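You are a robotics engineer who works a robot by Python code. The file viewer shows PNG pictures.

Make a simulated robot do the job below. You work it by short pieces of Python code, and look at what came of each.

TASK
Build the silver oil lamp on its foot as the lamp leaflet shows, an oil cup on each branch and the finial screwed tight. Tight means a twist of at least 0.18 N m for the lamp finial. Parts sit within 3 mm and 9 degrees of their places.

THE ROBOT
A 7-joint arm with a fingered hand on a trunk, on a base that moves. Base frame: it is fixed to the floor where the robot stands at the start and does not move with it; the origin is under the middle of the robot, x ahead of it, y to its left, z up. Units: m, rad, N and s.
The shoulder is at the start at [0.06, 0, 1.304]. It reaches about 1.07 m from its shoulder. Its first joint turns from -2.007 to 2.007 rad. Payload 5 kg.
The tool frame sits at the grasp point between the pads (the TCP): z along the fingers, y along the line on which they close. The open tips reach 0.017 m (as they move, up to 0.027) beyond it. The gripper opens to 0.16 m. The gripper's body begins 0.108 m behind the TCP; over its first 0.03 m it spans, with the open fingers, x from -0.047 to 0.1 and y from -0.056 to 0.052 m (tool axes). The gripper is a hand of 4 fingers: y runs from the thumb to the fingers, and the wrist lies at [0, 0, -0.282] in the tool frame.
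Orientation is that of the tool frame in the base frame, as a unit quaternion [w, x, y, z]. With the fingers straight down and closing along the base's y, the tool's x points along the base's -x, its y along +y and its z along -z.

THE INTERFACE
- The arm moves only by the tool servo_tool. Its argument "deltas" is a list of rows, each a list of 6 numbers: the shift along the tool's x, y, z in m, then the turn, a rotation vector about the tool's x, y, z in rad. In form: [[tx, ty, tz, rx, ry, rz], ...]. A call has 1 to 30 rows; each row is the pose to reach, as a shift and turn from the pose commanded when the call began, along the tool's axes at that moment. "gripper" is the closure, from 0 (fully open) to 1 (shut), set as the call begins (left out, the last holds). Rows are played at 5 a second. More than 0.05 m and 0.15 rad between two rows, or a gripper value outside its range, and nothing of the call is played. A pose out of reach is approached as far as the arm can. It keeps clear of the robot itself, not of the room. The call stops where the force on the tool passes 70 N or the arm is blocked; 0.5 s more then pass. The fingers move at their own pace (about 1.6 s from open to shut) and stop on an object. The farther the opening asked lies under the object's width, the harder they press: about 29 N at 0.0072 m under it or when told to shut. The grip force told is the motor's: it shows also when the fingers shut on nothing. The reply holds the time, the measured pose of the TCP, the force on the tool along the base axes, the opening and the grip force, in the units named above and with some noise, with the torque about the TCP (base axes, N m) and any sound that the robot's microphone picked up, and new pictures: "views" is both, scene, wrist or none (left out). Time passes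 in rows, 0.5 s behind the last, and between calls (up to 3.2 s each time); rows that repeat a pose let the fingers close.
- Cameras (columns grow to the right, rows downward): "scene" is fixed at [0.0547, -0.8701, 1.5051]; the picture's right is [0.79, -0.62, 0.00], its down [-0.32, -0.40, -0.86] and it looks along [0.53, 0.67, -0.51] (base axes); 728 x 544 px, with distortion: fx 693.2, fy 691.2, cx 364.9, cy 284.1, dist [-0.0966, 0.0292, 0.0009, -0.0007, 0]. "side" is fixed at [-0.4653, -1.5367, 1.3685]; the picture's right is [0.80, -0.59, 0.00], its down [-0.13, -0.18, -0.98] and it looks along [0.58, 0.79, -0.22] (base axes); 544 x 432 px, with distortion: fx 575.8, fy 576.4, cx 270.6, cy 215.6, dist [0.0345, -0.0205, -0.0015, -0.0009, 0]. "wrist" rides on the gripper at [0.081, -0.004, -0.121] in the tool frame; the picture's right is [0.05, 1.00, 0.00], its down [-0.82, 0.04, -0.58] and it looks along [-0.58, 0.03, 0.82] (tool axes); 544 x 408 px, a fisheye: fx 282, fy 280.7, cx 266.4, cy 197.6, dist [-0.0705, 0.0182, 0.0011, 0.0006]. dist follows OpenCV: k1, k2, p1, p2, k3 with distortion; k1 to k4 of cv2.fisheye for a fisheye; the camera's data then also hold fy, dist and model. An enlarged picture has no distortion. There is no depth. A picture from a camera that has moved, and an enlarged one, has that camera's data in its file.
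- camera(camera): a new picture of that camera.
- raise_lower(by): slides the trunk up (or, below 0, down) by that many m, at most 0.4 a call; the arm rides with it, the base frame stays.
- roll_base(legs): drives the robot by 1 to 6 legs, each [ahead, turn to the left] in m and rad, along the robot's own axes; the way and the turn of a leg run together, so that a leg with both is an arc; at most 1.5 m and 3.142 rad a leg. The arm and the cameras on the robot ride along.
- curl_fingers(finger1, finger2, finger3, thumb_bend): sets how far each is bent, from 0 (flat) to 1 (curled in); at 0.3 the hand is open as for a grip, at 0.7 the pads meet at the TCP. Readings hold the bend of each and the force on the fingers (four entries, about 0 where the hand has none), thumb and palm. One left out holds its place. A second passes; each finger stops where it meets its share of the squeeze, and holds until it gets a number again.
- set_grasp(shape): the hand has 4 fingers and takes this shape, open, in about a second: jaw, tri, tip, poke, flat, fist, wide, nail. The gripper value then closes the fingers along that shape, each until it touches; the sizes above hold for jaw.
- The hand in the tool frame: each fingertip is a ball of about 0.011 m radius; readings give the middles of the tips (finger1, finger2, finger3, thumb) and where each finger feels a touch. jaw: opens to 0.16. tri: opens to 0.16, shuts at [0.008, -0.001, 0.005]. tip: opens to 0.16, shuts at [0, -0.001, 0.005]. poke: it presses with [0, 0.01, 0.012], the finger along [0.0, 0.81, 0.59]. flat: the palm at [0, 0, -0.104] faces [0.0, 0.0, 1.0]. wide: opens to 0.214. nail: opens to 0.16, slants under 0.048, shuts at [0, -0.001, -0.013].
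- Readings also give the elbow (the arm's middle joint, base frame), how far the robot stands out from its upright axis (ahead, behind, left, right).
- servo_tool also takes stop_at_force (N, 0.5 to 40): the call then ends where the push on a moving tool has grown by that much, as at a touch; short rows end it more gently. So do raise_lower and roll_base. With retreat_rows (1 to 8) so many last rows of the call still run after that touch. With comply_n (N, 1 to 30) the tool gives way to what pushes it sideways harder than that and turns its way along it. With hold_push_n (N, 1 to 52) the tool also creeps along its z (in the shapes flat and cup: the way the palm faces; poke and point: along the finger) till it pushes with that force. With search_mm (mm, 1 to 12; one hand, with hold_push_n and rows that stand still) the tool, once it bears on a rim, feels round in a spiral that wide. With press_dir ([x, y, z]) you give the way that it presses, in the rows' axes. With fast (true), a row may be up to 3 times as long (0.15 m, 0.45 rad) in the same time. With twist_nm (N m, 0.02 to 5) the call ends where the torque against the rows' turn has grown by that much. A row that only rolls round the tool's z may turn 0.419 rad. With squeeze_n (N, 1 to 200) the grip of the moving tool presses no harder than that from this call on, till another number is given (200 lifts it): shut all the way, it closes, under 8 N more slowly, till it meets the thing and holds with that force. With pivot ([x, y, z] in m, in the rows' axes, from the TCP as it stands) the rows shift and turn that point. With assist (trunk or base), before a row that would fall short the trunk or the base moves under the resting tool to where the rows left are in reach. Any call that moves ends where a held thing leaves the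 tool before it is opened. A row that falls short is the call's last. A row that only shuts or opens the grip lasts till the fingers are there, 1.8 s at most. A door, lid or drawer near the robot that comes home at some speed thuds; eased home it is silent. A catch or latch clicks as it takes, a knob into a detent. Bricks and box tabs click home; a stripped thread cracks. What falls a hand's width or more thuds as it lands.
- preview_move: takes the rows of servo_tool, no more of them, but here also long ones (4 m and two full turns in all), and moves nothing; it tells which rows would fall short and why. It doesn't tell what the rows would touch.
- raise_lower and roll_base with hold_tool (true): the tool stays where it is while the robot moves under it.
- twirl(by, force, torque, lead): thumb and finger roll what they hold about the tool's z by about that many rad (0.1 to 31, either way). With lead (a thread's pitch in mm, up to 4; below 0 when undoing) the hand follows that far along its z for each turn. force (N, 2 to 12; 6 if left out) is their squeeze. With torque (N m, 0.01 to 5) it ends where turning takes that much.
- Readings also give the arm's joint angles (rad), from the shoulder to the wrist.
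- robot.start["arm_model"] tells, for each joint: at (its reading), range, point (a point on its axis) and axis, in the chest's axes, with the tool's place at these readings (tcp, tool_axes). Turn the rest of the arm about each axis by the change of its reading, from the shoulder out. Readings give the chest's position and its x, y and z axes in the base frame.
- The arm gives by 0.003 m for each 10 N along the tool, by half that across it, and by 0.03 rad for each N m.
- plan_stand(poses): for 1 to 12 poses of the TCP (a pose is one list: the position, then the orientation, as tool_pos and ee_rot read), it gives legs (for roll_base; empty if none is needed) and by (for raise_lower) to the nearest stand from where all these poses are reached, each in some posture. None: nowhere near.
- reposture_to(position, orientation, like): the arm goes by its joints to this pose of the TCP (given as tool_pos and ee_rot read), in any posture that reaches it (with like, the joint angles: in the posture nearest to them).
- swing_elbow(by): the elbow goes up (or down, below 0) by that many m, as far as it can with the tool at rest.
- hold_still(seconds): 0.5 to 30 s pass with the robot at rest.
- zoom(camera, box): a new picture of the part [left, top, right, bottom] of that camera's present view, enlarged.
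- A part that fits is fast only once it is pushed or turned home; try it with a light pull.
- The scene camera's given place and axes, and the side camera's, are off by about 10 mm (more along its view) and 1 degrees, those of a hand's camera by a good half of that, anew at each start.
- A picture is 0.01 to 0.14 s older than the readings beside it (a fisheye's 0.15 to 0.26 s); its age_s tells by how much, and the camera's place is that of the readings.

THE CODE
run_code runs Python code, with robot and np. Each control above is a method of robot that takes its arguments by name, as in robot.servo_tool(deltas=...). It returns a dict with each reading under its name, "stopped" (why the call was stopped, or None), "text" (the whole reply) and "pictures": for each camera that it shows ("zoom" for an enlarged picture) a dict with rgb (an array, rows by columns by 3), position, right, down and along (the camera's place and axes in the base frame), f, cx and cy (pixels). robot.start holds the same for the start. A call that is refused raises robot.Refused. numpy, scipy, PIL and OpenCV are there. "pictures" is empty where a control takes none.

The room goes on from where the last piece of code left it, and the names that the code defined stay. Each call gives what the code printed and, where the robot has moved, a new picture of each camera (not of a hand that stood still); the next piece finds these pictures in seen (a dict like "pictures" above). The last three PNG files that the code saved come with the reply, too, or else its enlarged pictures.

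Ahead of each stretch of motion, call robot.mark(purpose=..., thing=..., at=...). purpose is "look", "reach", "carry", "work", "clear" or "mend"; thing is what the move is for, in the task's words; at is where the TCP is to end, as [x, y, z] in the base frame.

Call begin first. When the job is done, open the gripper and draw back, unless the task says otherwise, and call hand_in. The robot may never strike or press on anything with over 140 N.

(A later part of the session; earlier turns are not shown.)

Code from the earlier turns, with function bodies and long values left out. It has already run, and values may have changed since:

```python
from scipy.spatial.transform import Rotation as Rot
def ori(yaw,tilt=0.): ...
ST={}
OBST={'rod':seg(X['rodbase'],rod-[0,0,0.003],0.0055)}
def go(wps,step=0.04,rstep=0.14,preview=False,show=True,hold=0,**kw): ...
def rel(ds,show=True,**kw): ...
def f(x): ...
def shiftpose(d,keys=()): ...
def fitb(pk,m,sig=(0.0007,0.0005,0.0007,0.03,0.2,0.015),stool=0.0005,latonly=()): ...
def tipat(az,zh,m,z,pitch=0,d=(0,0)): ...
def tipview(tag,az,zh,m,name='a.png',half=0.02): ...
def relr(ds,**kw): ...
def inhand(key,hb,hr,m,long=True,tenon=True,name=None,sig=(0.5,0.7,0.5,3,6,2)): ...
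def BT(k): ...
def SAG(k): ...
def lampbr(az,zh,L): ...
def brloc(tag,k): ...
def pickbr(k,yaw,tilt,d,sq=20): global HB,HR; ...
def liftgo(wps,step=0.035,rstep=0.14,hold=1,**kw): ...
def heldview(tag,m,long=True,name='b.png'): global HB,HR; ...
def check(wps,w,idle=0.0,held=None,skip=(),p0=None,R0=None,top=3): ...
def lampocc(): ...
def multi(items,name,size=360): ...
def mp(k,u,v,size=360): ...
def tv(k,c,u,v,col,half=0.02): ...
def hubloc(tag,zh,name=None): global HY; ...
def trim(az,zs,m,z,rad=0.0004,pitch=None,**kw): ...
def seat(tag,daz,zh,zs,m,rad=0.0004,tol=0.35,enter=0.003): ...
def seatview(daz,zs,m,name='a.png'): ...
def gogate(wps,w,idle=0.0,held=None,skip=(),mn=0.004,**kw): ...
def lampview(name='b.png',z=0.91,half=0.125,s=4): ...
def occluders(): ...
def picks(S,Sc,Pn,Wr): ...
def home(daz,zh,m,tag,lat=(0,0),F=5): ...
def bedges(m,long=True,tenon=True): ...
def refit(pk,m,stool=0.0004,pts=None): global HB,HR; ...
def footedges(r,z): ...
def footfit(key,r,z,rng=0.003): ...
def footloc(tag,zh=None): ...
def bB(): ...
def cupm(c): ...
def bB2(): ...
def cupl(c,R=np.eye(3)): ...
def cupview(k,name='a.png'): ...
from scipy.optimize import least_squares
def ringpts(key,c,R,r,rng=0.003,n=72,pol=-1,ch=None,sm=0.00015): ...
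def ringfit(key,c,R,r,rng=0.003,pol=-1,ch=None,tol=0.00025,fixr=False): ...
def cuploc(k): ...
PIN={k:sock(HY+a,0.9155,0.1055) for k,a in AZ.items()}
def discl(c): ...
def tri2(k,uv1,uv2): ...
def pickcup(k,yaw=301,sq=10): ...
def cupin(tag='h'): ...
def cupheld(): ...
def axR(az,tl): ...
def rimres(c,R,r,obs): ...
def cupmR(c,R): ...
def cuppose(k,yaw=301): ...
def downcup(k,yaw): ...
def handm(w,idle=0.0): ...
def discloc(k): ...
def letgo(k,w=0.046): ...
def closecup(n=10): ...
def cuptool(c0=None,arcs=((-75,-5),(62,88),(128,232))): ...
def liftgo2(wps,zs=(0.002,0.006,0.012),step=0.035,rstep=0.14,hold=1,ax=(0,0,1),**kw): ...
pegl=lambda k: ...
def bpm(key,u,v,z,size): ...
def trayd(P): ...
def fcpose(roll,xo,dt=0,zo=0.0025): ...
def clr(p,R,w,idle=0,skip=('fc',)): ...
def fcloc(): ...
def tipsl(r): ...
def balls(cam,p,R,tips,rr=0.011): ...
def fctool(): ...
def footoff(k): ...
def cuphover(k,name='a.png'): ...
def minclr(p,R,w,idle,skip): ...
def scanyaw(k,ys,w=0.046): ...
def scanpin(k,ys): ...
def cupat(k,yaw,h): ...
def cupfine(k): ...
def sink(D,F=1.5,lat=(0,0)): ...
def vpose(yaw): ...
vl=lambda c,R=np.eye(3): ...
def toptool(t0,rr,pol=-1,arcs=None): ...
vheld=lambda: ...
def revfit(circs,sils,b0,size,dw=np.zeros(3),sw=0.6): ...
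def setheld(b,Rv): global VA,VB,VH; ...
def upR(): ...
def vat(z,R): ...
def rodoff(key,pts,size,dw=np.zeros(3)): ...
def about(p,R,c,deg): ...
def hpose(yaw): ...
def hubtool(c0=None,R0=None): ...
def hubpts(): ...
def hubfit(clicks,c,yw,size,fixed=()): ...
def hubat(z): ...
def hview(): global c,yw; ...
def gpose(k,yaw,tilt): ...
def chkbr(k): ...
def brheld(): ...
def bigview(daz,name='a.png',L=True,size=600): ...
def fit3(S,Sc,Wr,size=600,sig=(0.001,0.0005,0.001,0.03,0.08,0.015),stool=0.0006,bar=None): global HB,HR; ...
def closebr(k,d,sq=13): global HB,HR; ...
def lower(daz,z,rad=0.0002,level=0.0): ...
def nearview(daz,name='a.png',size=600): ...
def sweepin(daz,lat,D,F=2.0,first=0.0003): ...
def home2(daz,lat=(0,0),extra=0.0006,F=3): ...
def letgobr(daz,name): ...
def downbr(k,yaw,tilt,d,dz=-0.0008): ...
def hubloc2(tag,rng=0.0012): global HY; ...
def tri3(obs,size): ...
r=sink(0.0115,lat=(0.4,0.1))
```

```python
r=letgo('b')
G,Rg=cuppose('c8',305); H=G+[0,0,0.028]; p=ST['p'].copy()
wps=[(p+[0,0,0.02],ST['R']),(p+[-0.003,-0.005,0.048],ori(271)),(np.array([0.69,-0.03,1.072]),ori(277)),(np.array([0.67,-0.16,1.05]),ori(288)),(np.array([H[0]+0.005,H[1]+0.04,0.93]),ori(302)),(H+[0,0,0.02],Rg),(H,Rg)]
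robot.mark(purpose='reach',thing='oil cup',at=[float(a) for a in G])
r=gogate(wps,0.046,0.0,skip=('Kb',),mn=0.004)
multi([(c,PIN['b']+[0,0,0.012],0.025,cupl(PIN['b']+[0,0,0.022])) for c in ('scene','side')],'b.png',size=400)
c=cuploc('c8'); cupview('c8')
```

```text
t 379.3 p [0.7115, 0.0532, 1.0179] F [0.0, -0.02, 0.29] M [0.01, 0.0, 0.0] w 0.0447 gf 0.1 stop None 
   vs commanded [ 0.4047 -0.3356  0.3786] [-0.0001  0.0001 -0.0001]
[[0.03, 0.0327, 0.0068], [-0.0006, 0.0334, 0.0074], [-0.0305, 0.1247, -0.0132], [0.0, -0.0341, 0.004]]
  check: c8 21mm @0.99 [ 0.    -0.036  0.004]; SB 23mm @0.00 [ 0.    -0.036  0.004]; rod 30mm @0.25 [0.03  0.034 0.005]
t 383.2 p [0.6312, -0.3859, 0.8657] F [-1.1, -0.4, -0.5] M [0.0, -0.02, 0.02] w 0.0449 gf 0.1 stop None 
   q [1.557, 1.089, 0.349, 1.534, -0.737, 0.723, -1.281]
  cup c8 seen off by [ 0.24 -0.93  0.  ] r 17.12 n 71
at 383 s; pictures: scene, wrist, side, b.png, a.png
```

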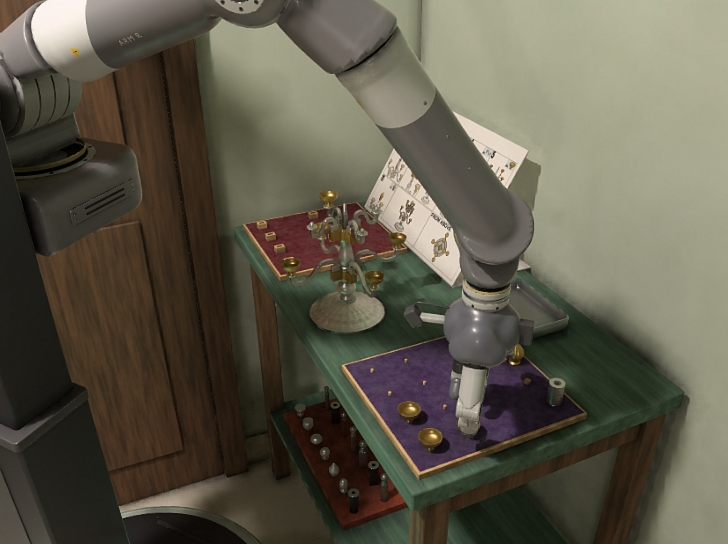

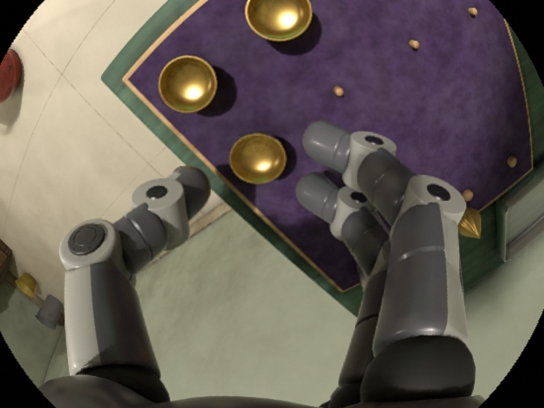

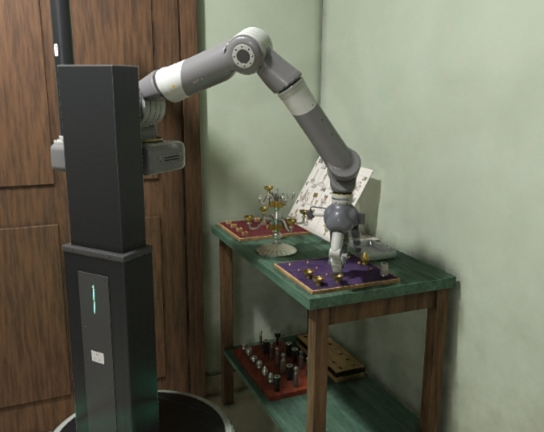

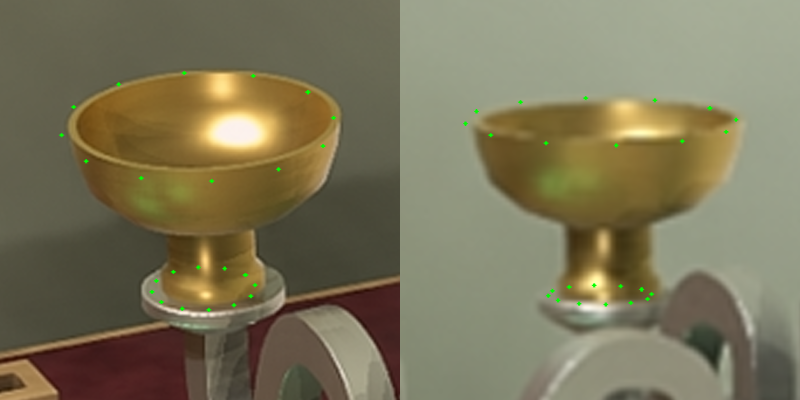

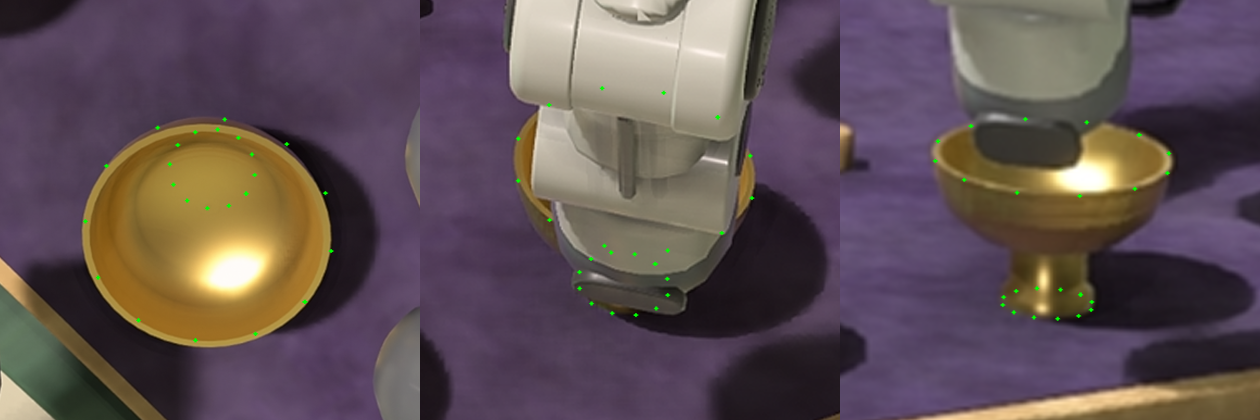

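```python
t,rad=downcup('c8',305)
if abs(t[0]-0.0075)<0.003 and abs(t[1]+0.0015)<0.003:
    r=closecup(); t2,rad=cuptool()
cupview('c8')
```

```text
cup c8 seen off by [ 0.24 -0.93  0.  ] r 17.12 n 71
t 384.6 p [0.6377, -0.3874, 0.8354] F [-0.5, -1.2, -0.2] M [-0.02, -0.04, 0.0] w 0.0449 gf 0.1 stop None 
   q [1.536, 1.154, 0.332, 1.489, -0.738, 0.684, -1.262]
  cup in tool [ 9.23 -3.05  2.  ] r 17.10 -> by size [ 9.44 -3.03  1.65] n 68/68
t 387.5 p [0.6376, -0.3876, 0.8354] F [0.07, -0.25, -0.04] M [-0.01, -0.02, 0.01] w 0.0196 gf 5.3 stop None 
   vs commanded [-0.0756 -0.2319  0.0273] [-0.0003 -0.0002  0.    ]
[[0.0303, 0.0165, 0.0061], [0.0005, 0.019, 0.0053], [-0.0294, 0.0964, 0.0035], [0.0003, -0.0238, 0.0037]] [2.6, 2.3, 0.1, 0.1, 4.8, 0.1] [[0.0232, 0.0096, 0.0027], [0.0036, 0.0109, 0.0042], None, [0.0038, -0.0145, 0.0023]]
  cup in tool [ 9.55 -2.63  2.  ] r 17.61 -> by size [11.87 -2.49 -1.85] n 54/68
at 388 s; pictures: scene, wrist, side, a.png
```

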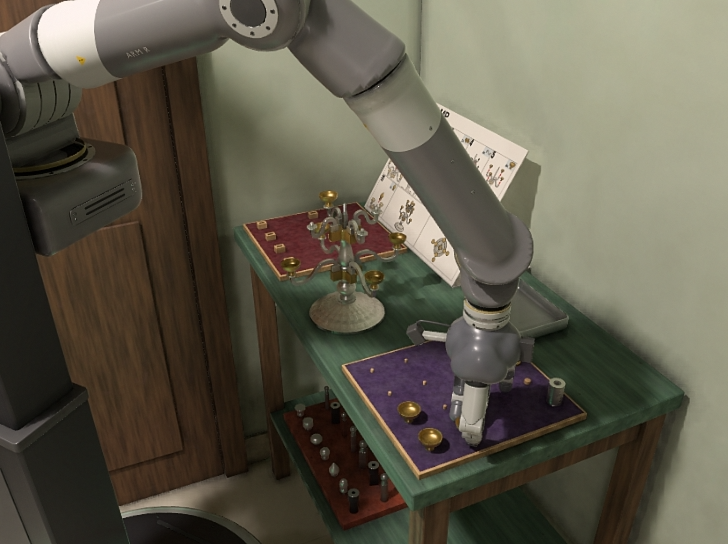

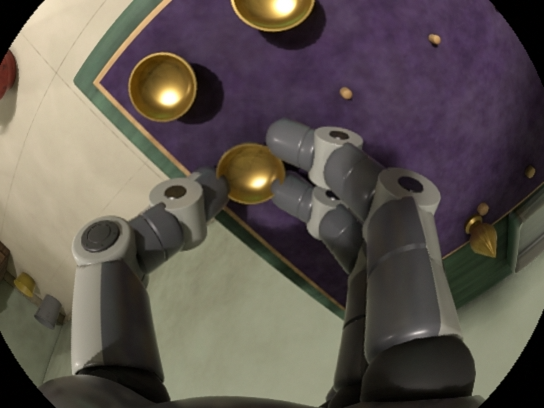

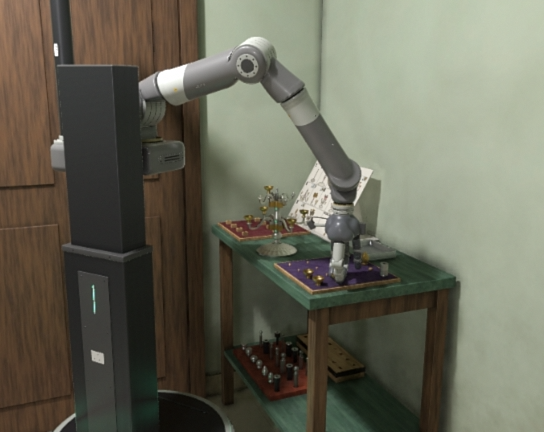

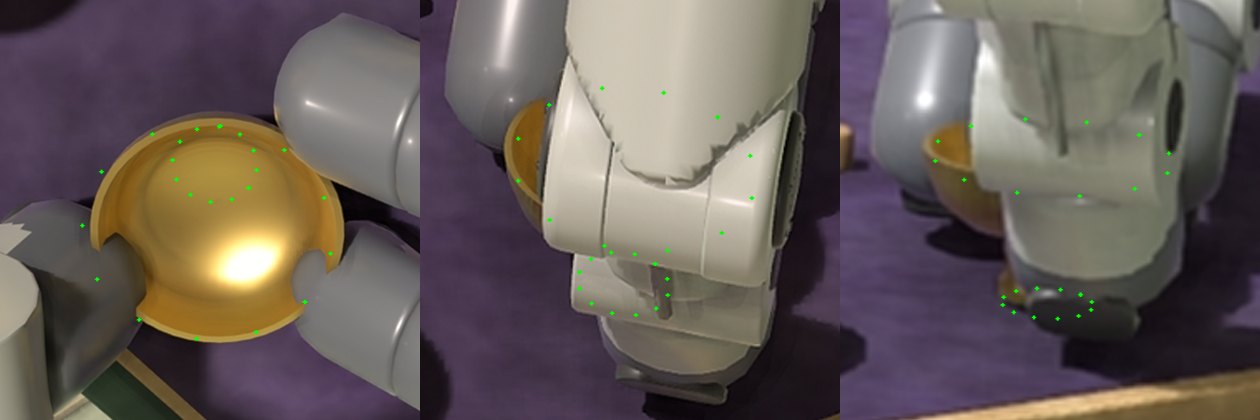

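```python
CUPH=np.array([0.0102,-0.0026,0.0]); OBST.pop('c8',None)
scanpin('c',range(340,385,5))
G,Rg=cupat('c',364,0.014); print(G)
p=ST['p'].copy()
wps=[(p+[0,0.005,0.07],ori(307)),(np.array([0.636,-0.28,1.0]),ori(325)),(np.array([0.636,-0.14,1.058]),ori(350)),(np.array([G[0]-0.004,-0.035,1.064]),ori(362)),(G+[-0.001,-0.005,0.022],Rg),(G+[0,0,0.010],Rg),(G,Rg)]
print(check(wps,0.027,0.1,cupheld(),(),top=5))
robot.mark(purpose='carry',thing='oil cup',at=[float(a) for a in G])
r=liftgo2(wps,squeeze_n=4)
print(r['fingertips'],r['finger forces'])
t,rad=cuptool()
cuphover('c')
```

```text
340 -2 Kb | 345 3 Kb | 350 11 Kb | 355 11 SC | 360 11 SC | 365 11 SC | 370 10 SC | 375 9 SC | 380 7 SC | 
[0.6477 0.0123 1.0329]
  check: top 4mm @0.00 [ 0.01  -0.003  0.017]; SC 5mm @0.99 [ 0.01  -0.003  0.017]; c7 28mm @0.00 [ 0.    -0.046 -0.014]; rod 31mm @0.71 [-0.03   0.114 -0.008]; SD 35mm @0.58 [-0.03   0.114 -0.008]
0.004050315772122226
t 391.9 p [0.6499, 0.0142, 1.0343] F [-0.1, -0.4, 0.0] M [0.02, 0.0, -0.02] w 0.0192 gf 3.1 stop None 
   vs commanded [1.0621 1.2115 1.0907] [ 0.0005  0.0066 -0.0035]
   q [1.241, 0.518, 0.747, 2.25, -0.817, 0.696, -1.389]
[[0.0303, 0.0165, 0.0061], [0.0005, 0.019, 0.0053], [-0.0308, 0.1104, -0.0041], [0.0001, -0.0253, 0.0043]] [1.9, 1.2, 0.1, 0.1, 2.9, 0.0]
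  cup in tool [ 9.33 -2.62  2.  ] r 17.46 -> by size [11.05 -2.52 -0.84] n 41/68
  foot-pin [ 0.59  0.89 14.83] lateral -0.00
at 392 s; pictures: scene, wrist, side, a.png
```

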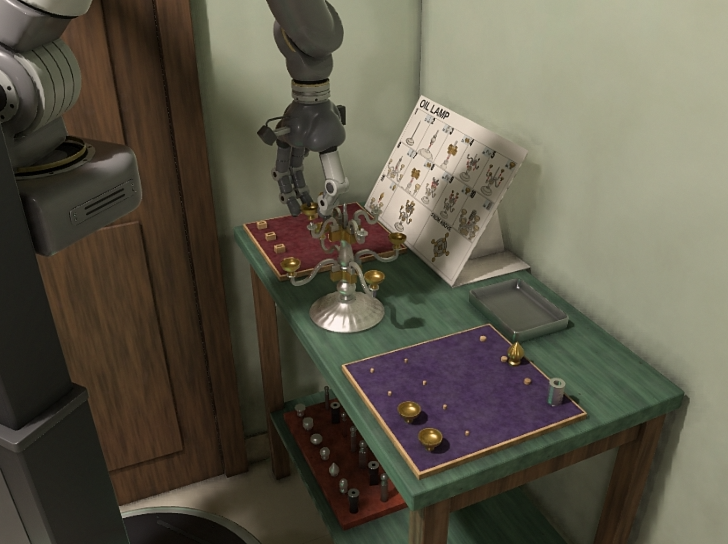

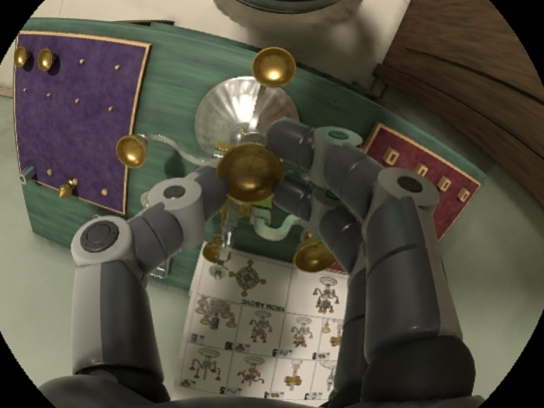

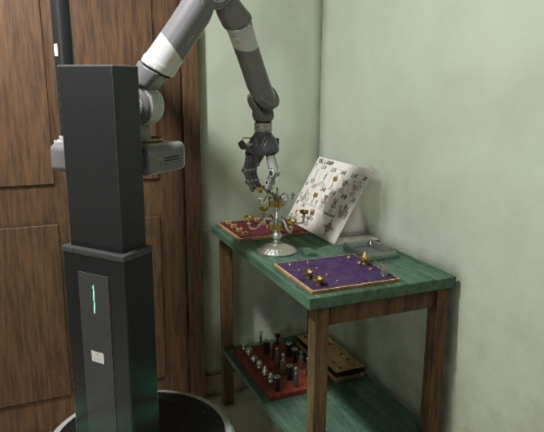

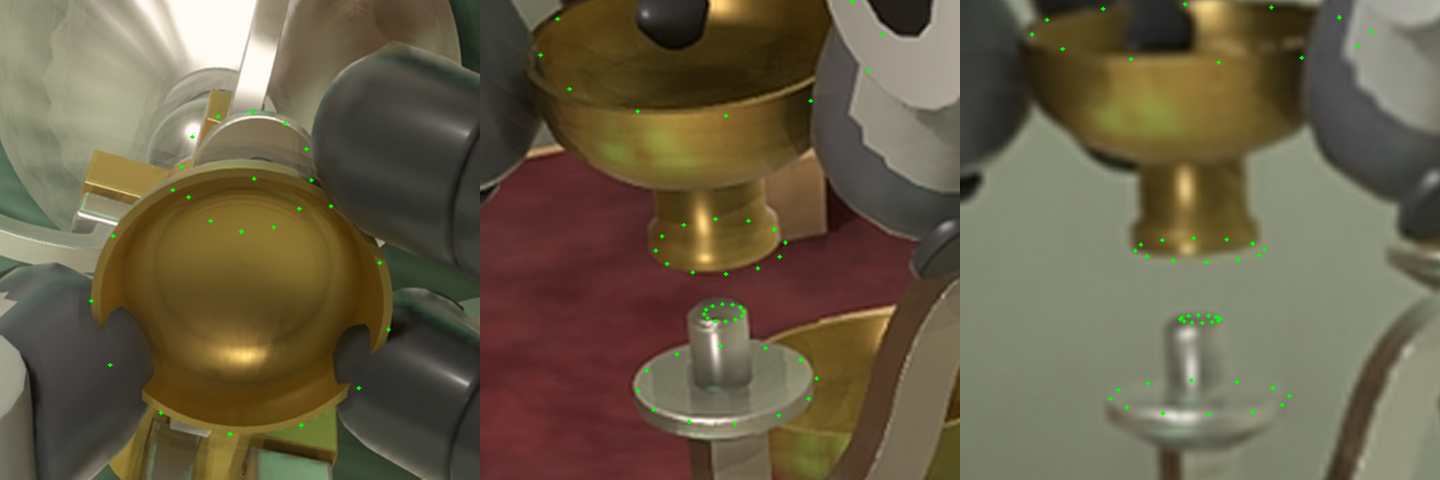

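```python
CUPH=np.array([0.0104,-0.0026,-0.0004]); shiftpose(np.array([0.0008,0.00135,0]))
r=rel([[0.0002,0.0004,-0.0025],[0.0003,0.0006,-0.0048]]); cupfine('c')
```

```text
t 392.7 p [0.6487, 0.0119, 1.0288] F [0.1, 0.2, -0.7] M [-0.01, -0.02, -0.06] w 0.0192 gf 3.3 stop None 
   vs commanded [ 0.6032 -0.1908 -0.4887] [ 0.0012 -0.001  -0.002 ]
  foot-pin model [ 0.21  0.08 10.17] in tool [ -0.15   0.09 -10.17] lateral 0.13
at 393 s; pictures: scene, wrist, side, b.png
```

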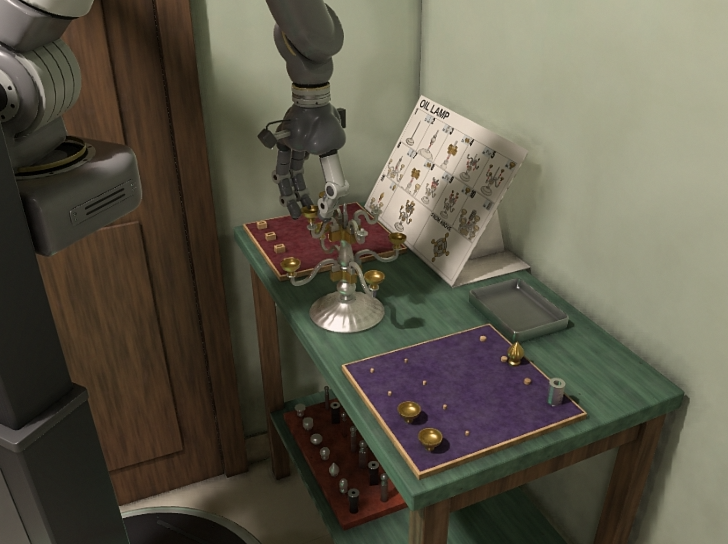

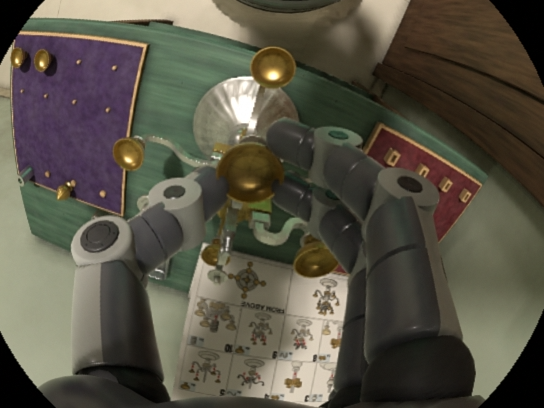

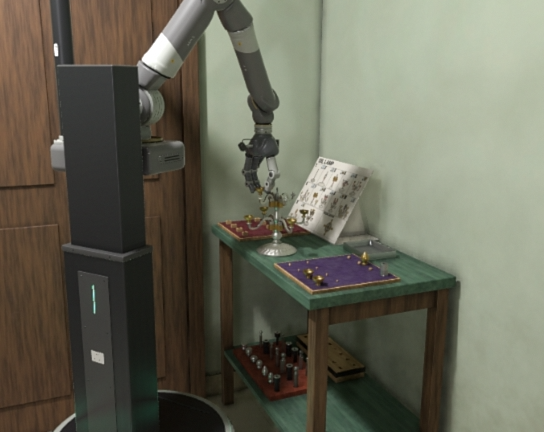

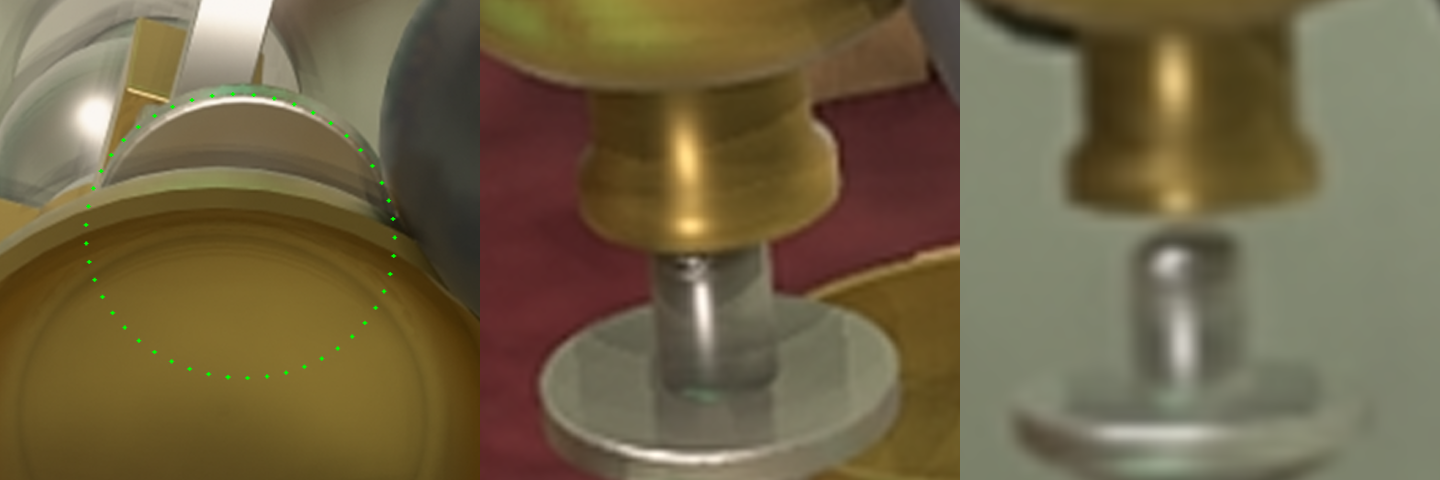

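```python
r=sink(0.0112,lat=(0.2,0.4)); print(r['finger forces']); cupfine('c')
```

```text
t 395.2 p [0.6485, 0.0138, 1.0174] F [-0.5, -0.7, 0.7] M [0.04, -0.02, -0.01] w 0.0193 gf 2.9 stop None 
   vs commanded [ 0.0719  0.8608 -0.5764] [-0.0002 -0.0003  0.002 ]
[1.8, 1.2, 0.0, 0.1, 2.9, 0.0]
  foot-pin model [ 0.45  0.89 -1.32] in tool [-0.52  0.85  1.32] lateral -0.11
at 395 s; pictures: scene, wrist, side, b.png
```

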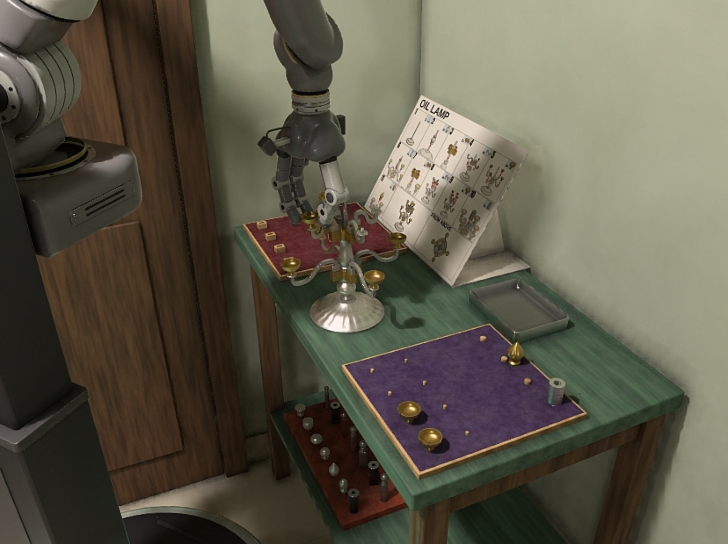

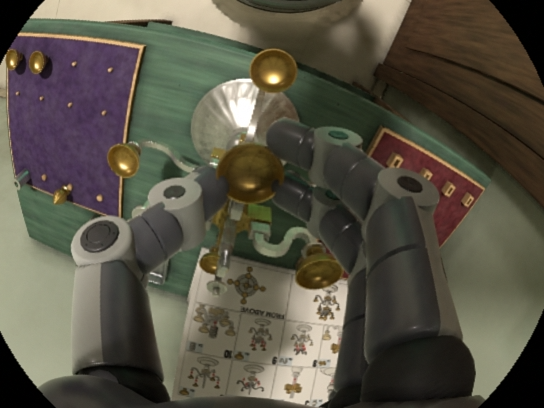

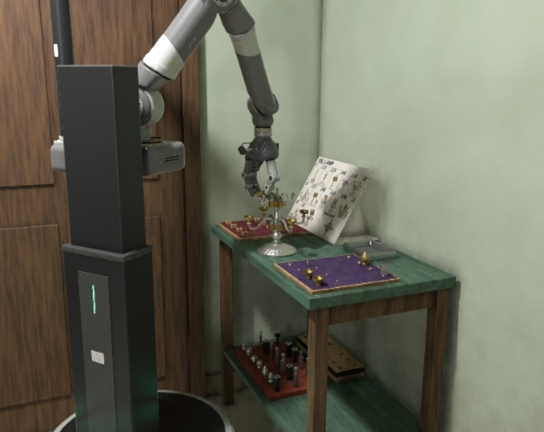

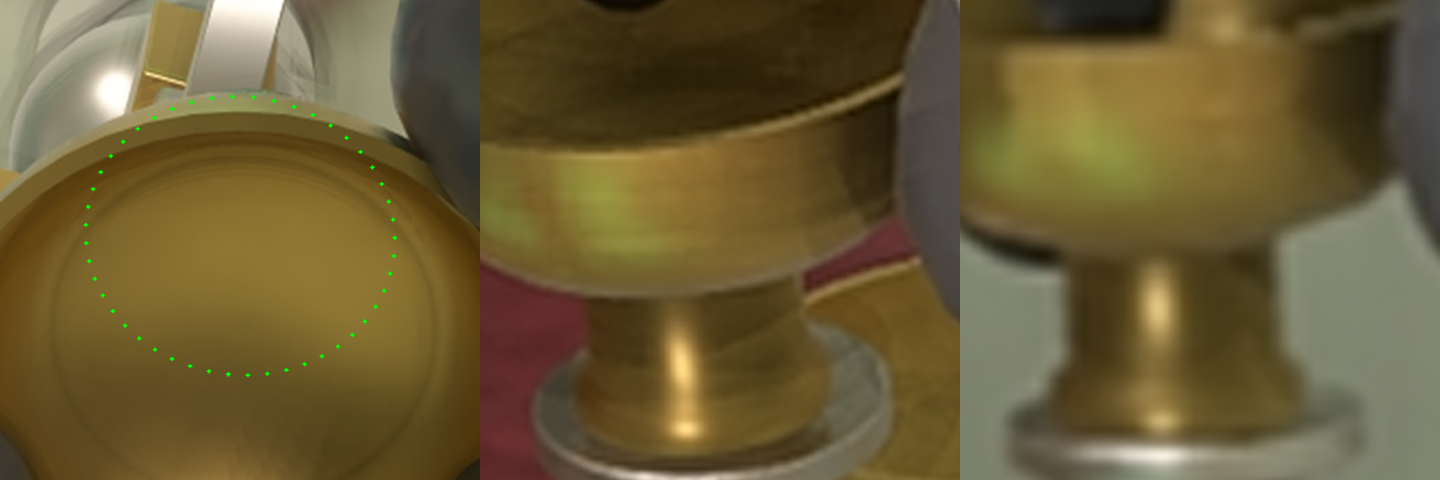

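```python
r=letgo('c')
G,Rg=cuppose('c5',282); H=G+[0,0,0.028]; p=ST['p'].copy()
wps=[(p+[0,0,0.02],ST['R']),(p+[-0.003,-0.005,0.046],ori(362)),(np.array([0.632,-0.04,1.07]),ori(348)),(np.array([0.612,-0.15,1.04]),ori(318)),(np.array([H[0]+0.003,H[1]+0.03,0.93]),ori(290)),(H+[0,0,0.02],Rg),(H,Rg)]
robot.mark(purpose='reach',thing='oil cup',at=[float(a) for a in G])
r=gogate(wps,0.046,0.0,skip=('Kc',),mn=0.004)
multi([(c,PIN['c']+[0,0,0.012],0.025,cupl(PIN['c']+[0,0,0.022])) for c in ('scene','side')],'b.png',size=400)
c=cuploc('c5'); cupview('c5')
```

```text
t 396.6 p [0.6488, 0.0135, 1.0175] F [0.17, -0.08, 0.15] M [-0.03, 0.01, -0.02] w 0.0445 gf 0.0 stop None 
   vs commanded [ 0.3348  0.1544 -0.1911] [-0.      0.     -0.0003]
[[0.0284, 0.0322, 0.0064], [-0.0004, 0.0332, 0.0064], [-0.03, 0.1239, -0.0153], [-0.0002, -0.0356, 0.0052]]
  check: SC 20mm @0.00 [ 0.    -0.036  0.004]; c5 21mm @0.99 [ 0.    -0.036  0.004]; rod 29mm @0.34 [-0.03   0.125 -0.015]
t 400.1 p [0.5903, -0.3121, 0.8665] F [0.1, 0.6, 0.4] M [0.05, -0.03, 0.0] w 0.0449 gf 0.2 stop None 
   vs commanded [ 2.0956 -0.5175  1.9387] [-0.0011 -0.007   0.0031]
   q [1.48, 0.948, 0.239, 1.847, -0.616, 0.463, -0.764]
  cup c5 seen off by [-0.73  0.19  0.  ] r 17.01 n 72
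at 400 s; pictures: scene, wrist, side, b.png, a.png
```

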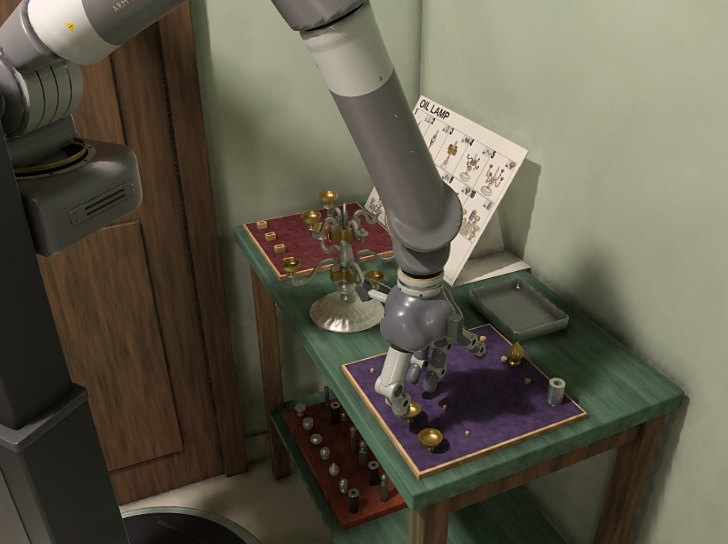

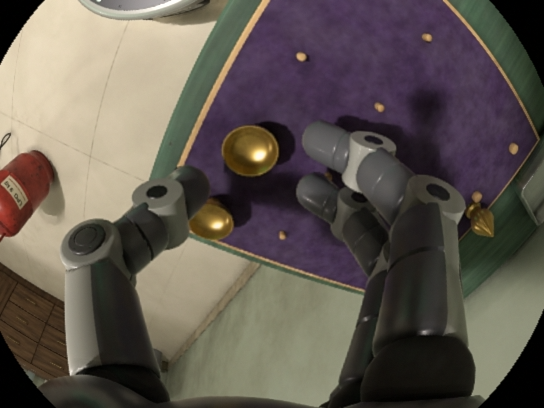

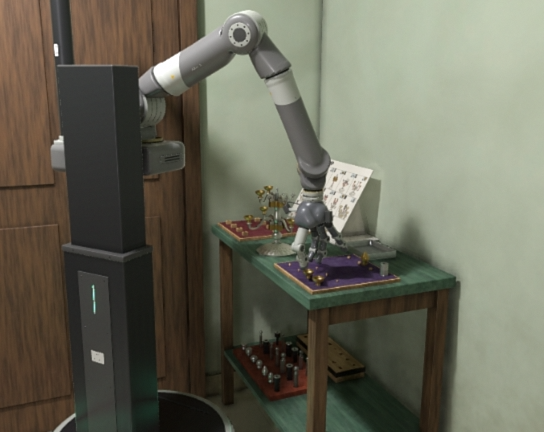

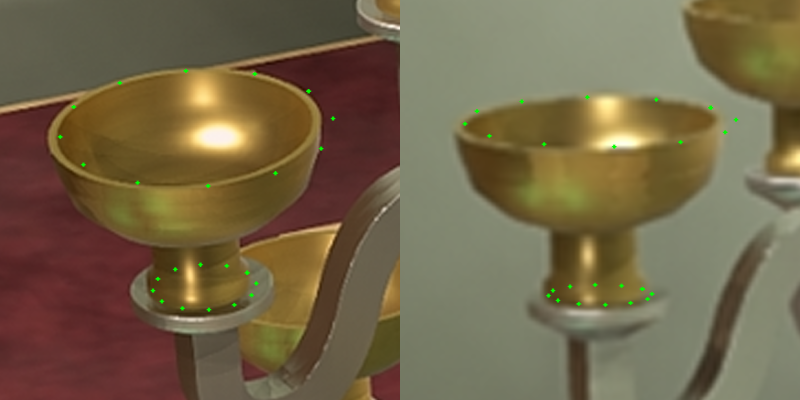

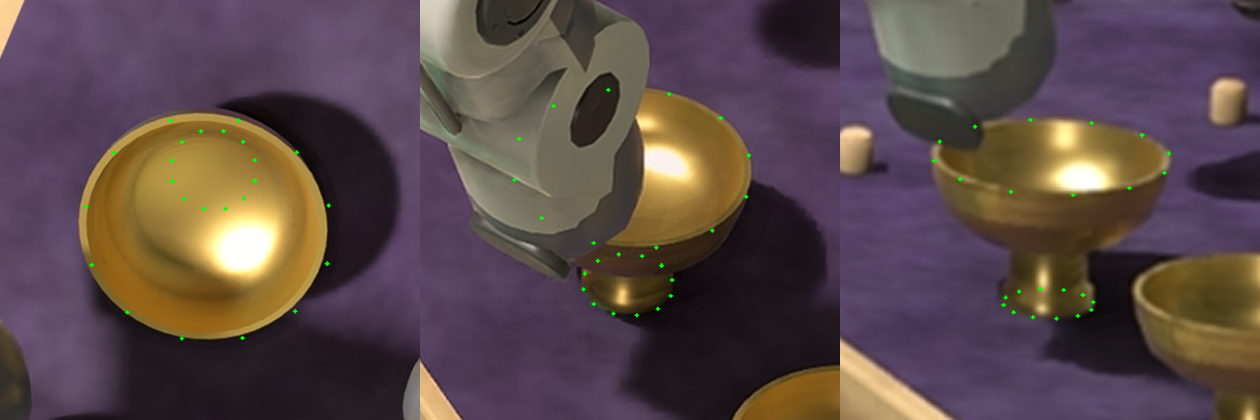

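```python
t,rad=downcup('c5',282)
if abs(t[0]-0.0075)<0.003 and abs(t[1]+0.0015)<0.003:
    r=closecup(); t2,rad=cuptool()
cupview('c5')
CUPH=t+[0.001,0.0003,-0.0015]; scanpin('a',range(275,330,5))
```

```text
cup c5 seen off by [-0.73  0.19  0.  ] r 17.01 n 72
t 401.6 p [0.5868, -0.3126, 0.8362] F [0.6, -0.4, -0.8] M [-0.03, 0.04, -0.02] w 0.0449 gf 0.0 stop None 
   vs commanded [-0.3107 -0.7654 -0.2807] [-0.0003  0.0043  0.0041]
   q [1.45, 1.014, 0.204, 1.813, -0.62, 0.428, -0.738]
  cup in tool [ 7.89 -0.79  2.  ] r 17.00 -> by size [ 7.66 -0.8   2.38] n 68/68
t 404.4 p [0.5869, -0.3127, 0.8362] F [0.1, -0.14, 0.2] M [-0.01, -0.01, -0.04] w 0.0204 gf 5.1 stop None 
   vs commanded [-0.0213 -0.2891 -0.0743] [-0.0001 -0.0002  0.    ]
[[0.0302, 0.0129, 0.0064], [0.0002, 0.0246, 0.0057], [-0.0302, 0.1073, -0.0004], [-0.0001, -0.0242, 0.0029]] [2.9, 2.5, 0.0, 0.0, 5.0, 0.0] [[0.0237, 0.0083, 0.004], [0.0016, 0.0176, 0.0043], None, [0.0018, -0.0136, 0.0031]]
  cup in tool [6.63 0.71 2.  ] r 17.26 -> by size [7.57 0.72 0.49] n 36/68
275 3 rod | 280 7 rod | 285 9 SA | 290 11 SA | 295 12 SA | 300 12 SA | 305 12 SA | 310 12 SA | 315 12 SA | 320 12 SA | 325 12 SA |
at 404 s; pictures: scene, wrist, side, a.png
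```

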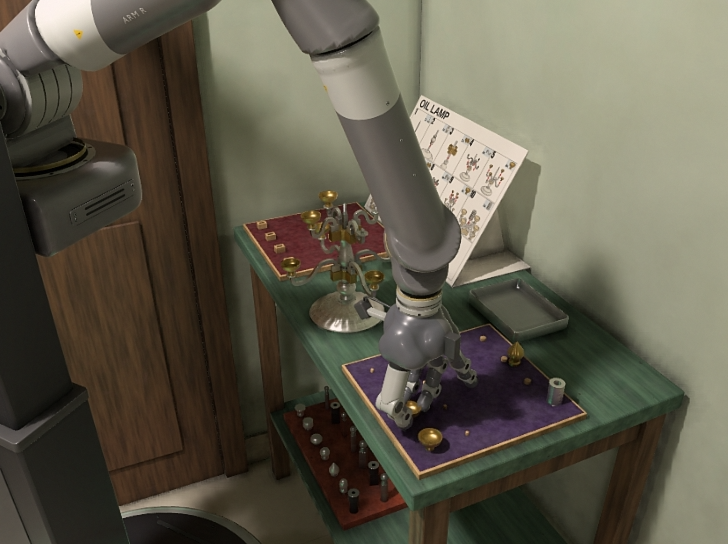

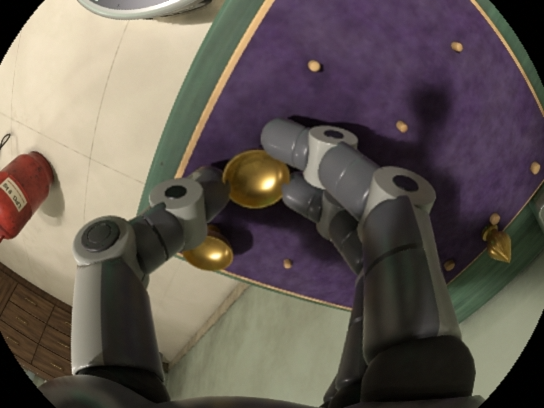

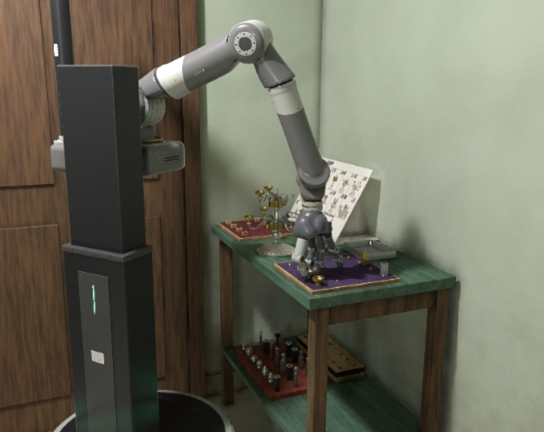

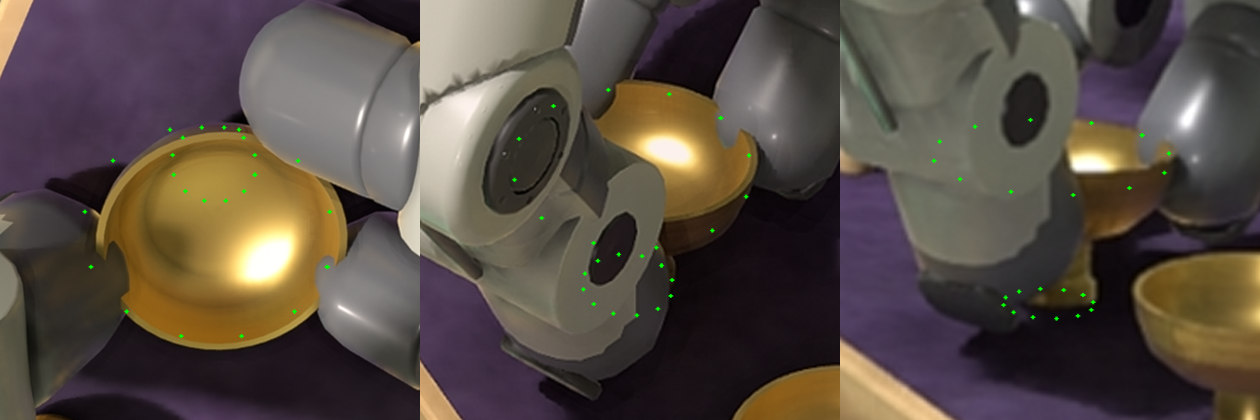

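```python
CUPH=np.array([0.0075,0.0007,0.0]); CUPF=np.array([0.0003,-0.0013,0.022]); OBST.pop('c5',None)
G,Rg=cupat('a',290,0.014); print(G)
p=ST['p'].copy()
wps=[(p+[0.003,0.005,0.07],ori(282)),(np.array([0.645,-0.235,1.0]),ori(285)),(np.array([0.715,-0.12,1.062]),ori(288)),(np.array([G[0]-0.008,G[1]-0.03,1.064]),ori(290)),(G+[0,-0.005,0.022],Rg),(G+[0,0,0.010],Rg),(G,Rg)]
c=check(wps,0.027,0.1,cupheld(),(),top=7)
assert c>0.002
robot.mark(purpose='carry',thing='oil cup',at=[float(a) for a in G])
r=liftgo2(wps,squeeze_n=4)
print(r['fingertips'],r['finger forces'])
t,rad=cuptool()
cuphover('a')
```

```text
[ 0.7654 -0.0167  1.0329]
  check: SA 5mm @0.99 [0.008 0.001 0.017]; top 5mm @0.00 [0.008 0.001 0.017]; c7 21mm @0.00 [ 0.    -0.027  0.004]; rod 22mm @0.99 [ 0.    -0.046 -0.014]; SD 30mm @0.99 [ 0.    -0.046 -0.014]; hub2 42mm @0.99 [ 0.    -0.027  0.004]; Kb 45mm @0.99 [0.03  0.009 0.005]
t 408.8 p [0.7676, -0.0185, 1.0342] F [0.0, -0.3, 0.2] M [-0.04, -0.02, -0.03] w 0.0221 gf 4.5 stop None 
   q [0.96, 0.646, 0.445, 1.866, -0.621, 0.834, -0.407]
[[0.0296, 0.0137, 0.0065], [0.0002, 0.0246, 0.0057], [-0.03, 0.1141, -0.0057], [-0.0001, -0.0242, 0.0029]] [1.9, 2.1, 0.1, 0.0, 3.4, 0.1]
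  cup in tool [6.04 0.68 2.  ] r 17.50 -> by size [ 8.    0.71 -1.1 ] n 34/68
  foot-pin [ 2.39 -1.78 15.8 ] lateral 2.98
at 409 s; pictures: scene, wrist, side, a.png
```

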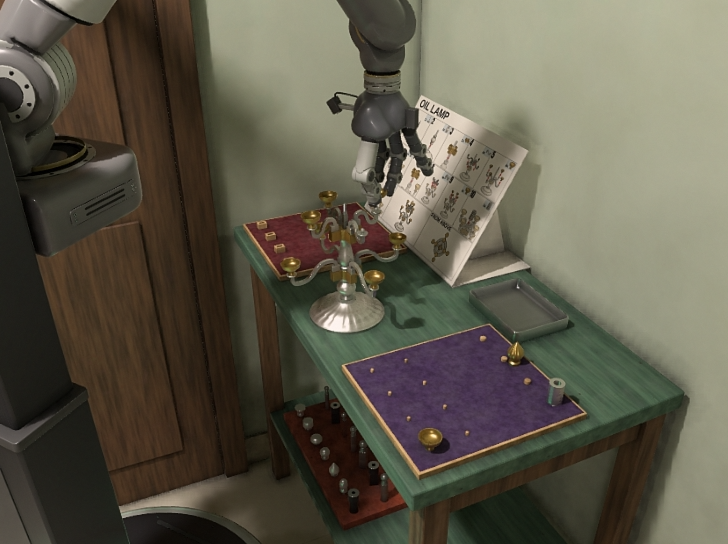

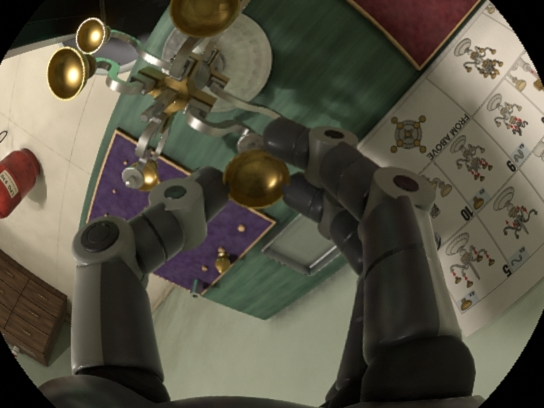

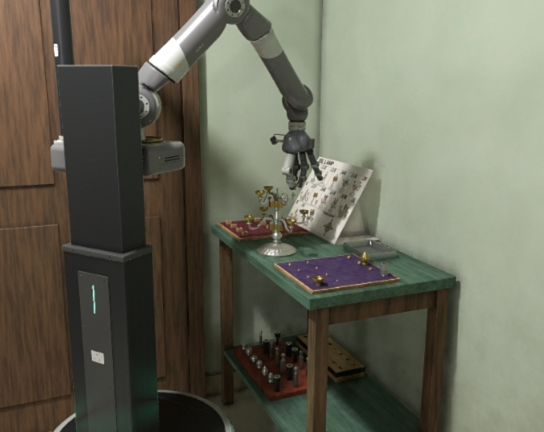

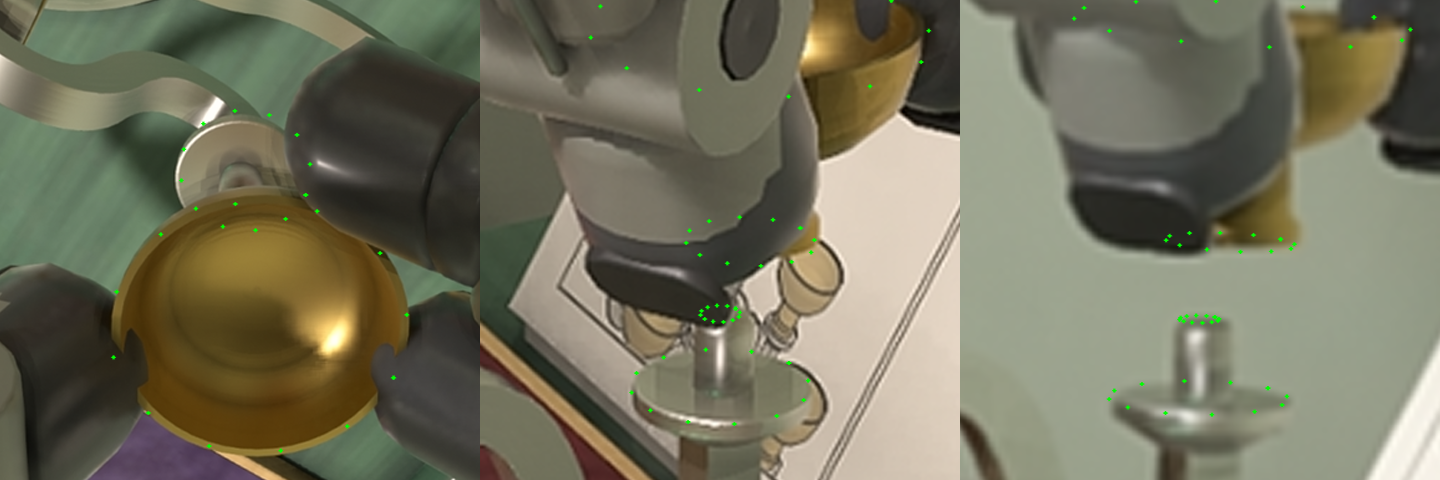

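```python
c0=ST['p']+ST['R']@CUPH; P=c0-[0,0,0.011]
multi([('wrist',c0-[0,0,0.008],0.03,[]),('scene',P,0.024,[]),('side',P,0.024,[])],'a.png',size=640)
```

```text
at 409 s; pictures: a.png
```

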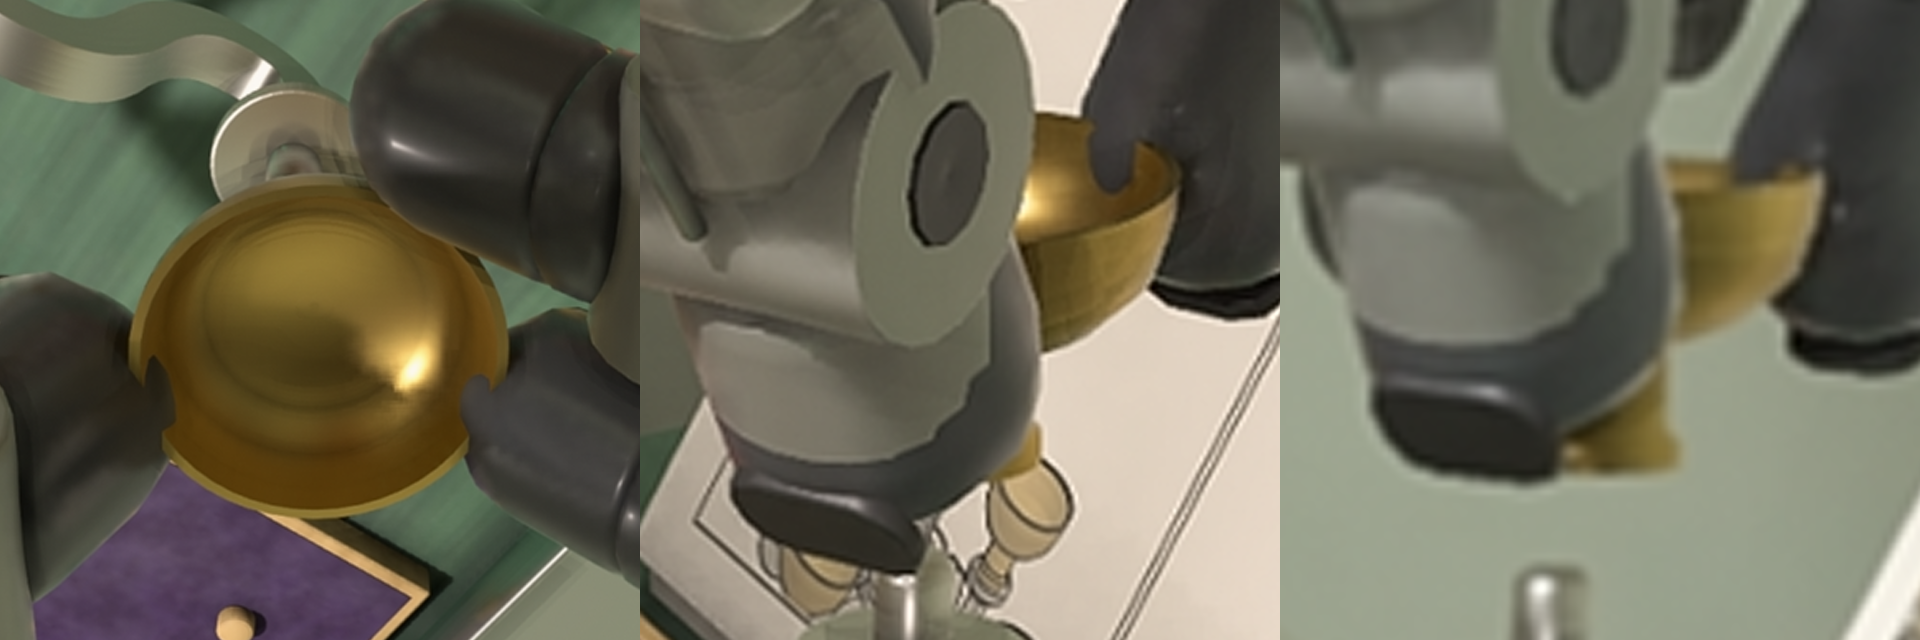

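```python
def discw(key,pts,size,z,r=0.009):
    Q=np.array([bpm(key,u,v,z,size)[:2] for u,v in pts])*1000
    s=least_squares(lambda x:np.linalg.norm(Q-x,axis=1)-r*1000,Q.mean(0)-(ST['R'][:2,0]*4)); return np.r_[s.x/1000,z],s.fun.round(2)
d,res=discw('mwr0',[(211,160),(290,90),(240,108),(335,101),(220,198)],640,PIN['a'][2]); dw=d-PIN['a']; print(dw*1000,res)
circs=[('mwr0',0.022,0.017,[(130,340),(318,518),(200,481),(430,486),(508,345),(318,185),(165,258),(491,283)]),
('msc1',0.022,0.017,[(1030,113),(1181,172),(1160,203),(1100,229),(1030,240)]),('msc1',0,0.0065,[(1005,478),(1030,470)]),
('msi2',0.022,0.017,[(1670,161),(1720,162),(1820,178),(1750,190),(1680,194)]),('msi2',0,0.0065,[(1590,474),(1650,471)])]
sils=[('msc1',0.0065,[(1042,448)]),('msi2',0.0065,[(1680,452)])]
b,Rv,dw2=revfit(circs,sils,ST['p']+ST['R']@(CUPH+CUPF),640,dw=dw,sw=0.3)
print('foot-pin',((b-PIN['a'])*1000).round(2),'axis',Rv[:,2].round(3))
```

```text
[-0.0337 -1.6143  0.    ] [ 0.05  0.02 -0.04 -0.   -0.03]
  cost 5.5 x [ 0.84  0.18 -0.15  2.91  4.72 -0.52 -1.69 -0.15] sd [0.27 0.3  0.14 0.5  0.36 0.3  0.28 0.3 ]
foot-pin [ 3.23 -1.61 15.64] axis [0.051 0.082 0.995]
at 409 s; pictures: none, as the robot has not moved
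```

```python
shiftpose(dw2)
tb=(b-ST['p'])@ST['R']; ta=Rv[:,2]@ST['R']; CUPH=tb+ta*0.022; CUPF=-ta*0.022; print(CUPH*1000,CUPF*1000)
def levelR(ta,frac=1.0,goal=(0,0,1.)):
    a=ST['R']@ta; v=np.cross(a,goal); return Rot.from_rotvec(frac*v/max(np.linalg.norm(v),1e-9)*np.arcsin(np.linalg.norm(v))).as_matrix()@ST['R']
Rn=levelR(ta,0.85); G=PIN['a']+[0,0,0.0108]-Rn@tb
print(minclr(G-[0,0,0.012],Rn,0.046,0,()),minclr(G-[0,0,0.012],Rn,0.027,0.2,()))
r=go([(G+[0,0,0.003],Rn),(G,Rn)],step=0.004,rstep=0.04); cupfine('a')
```

```text
[7.5858 0.9274 0.4104] [-1.3139 -1.7346 21.8921]
(np.float64(0.008893023418750269), 'SA') (np.float64(0.007446707360578455), 'SA')
t 410.0 p [0.7621, -0.0169, 1.0282] F [0.0, -0.1, -0.8] M [0.01, 0.04, -0.02] w 0.0221 gf 4.1 stop None 
   vs commanded [-1.7167 -0.3947 -1.0238] [-0.0024  0.0006  0.0005]
   q [1.045, 0.646, 0.492, 1.916, -0.553, 0.742, -0.449]
  foot-pin model [-1.22 -0.33 10.07] in tool [  0.59  -0.59 -10.11] lateral -0.73
at 410 s; pictures: scene, wrist, side, b.png
```

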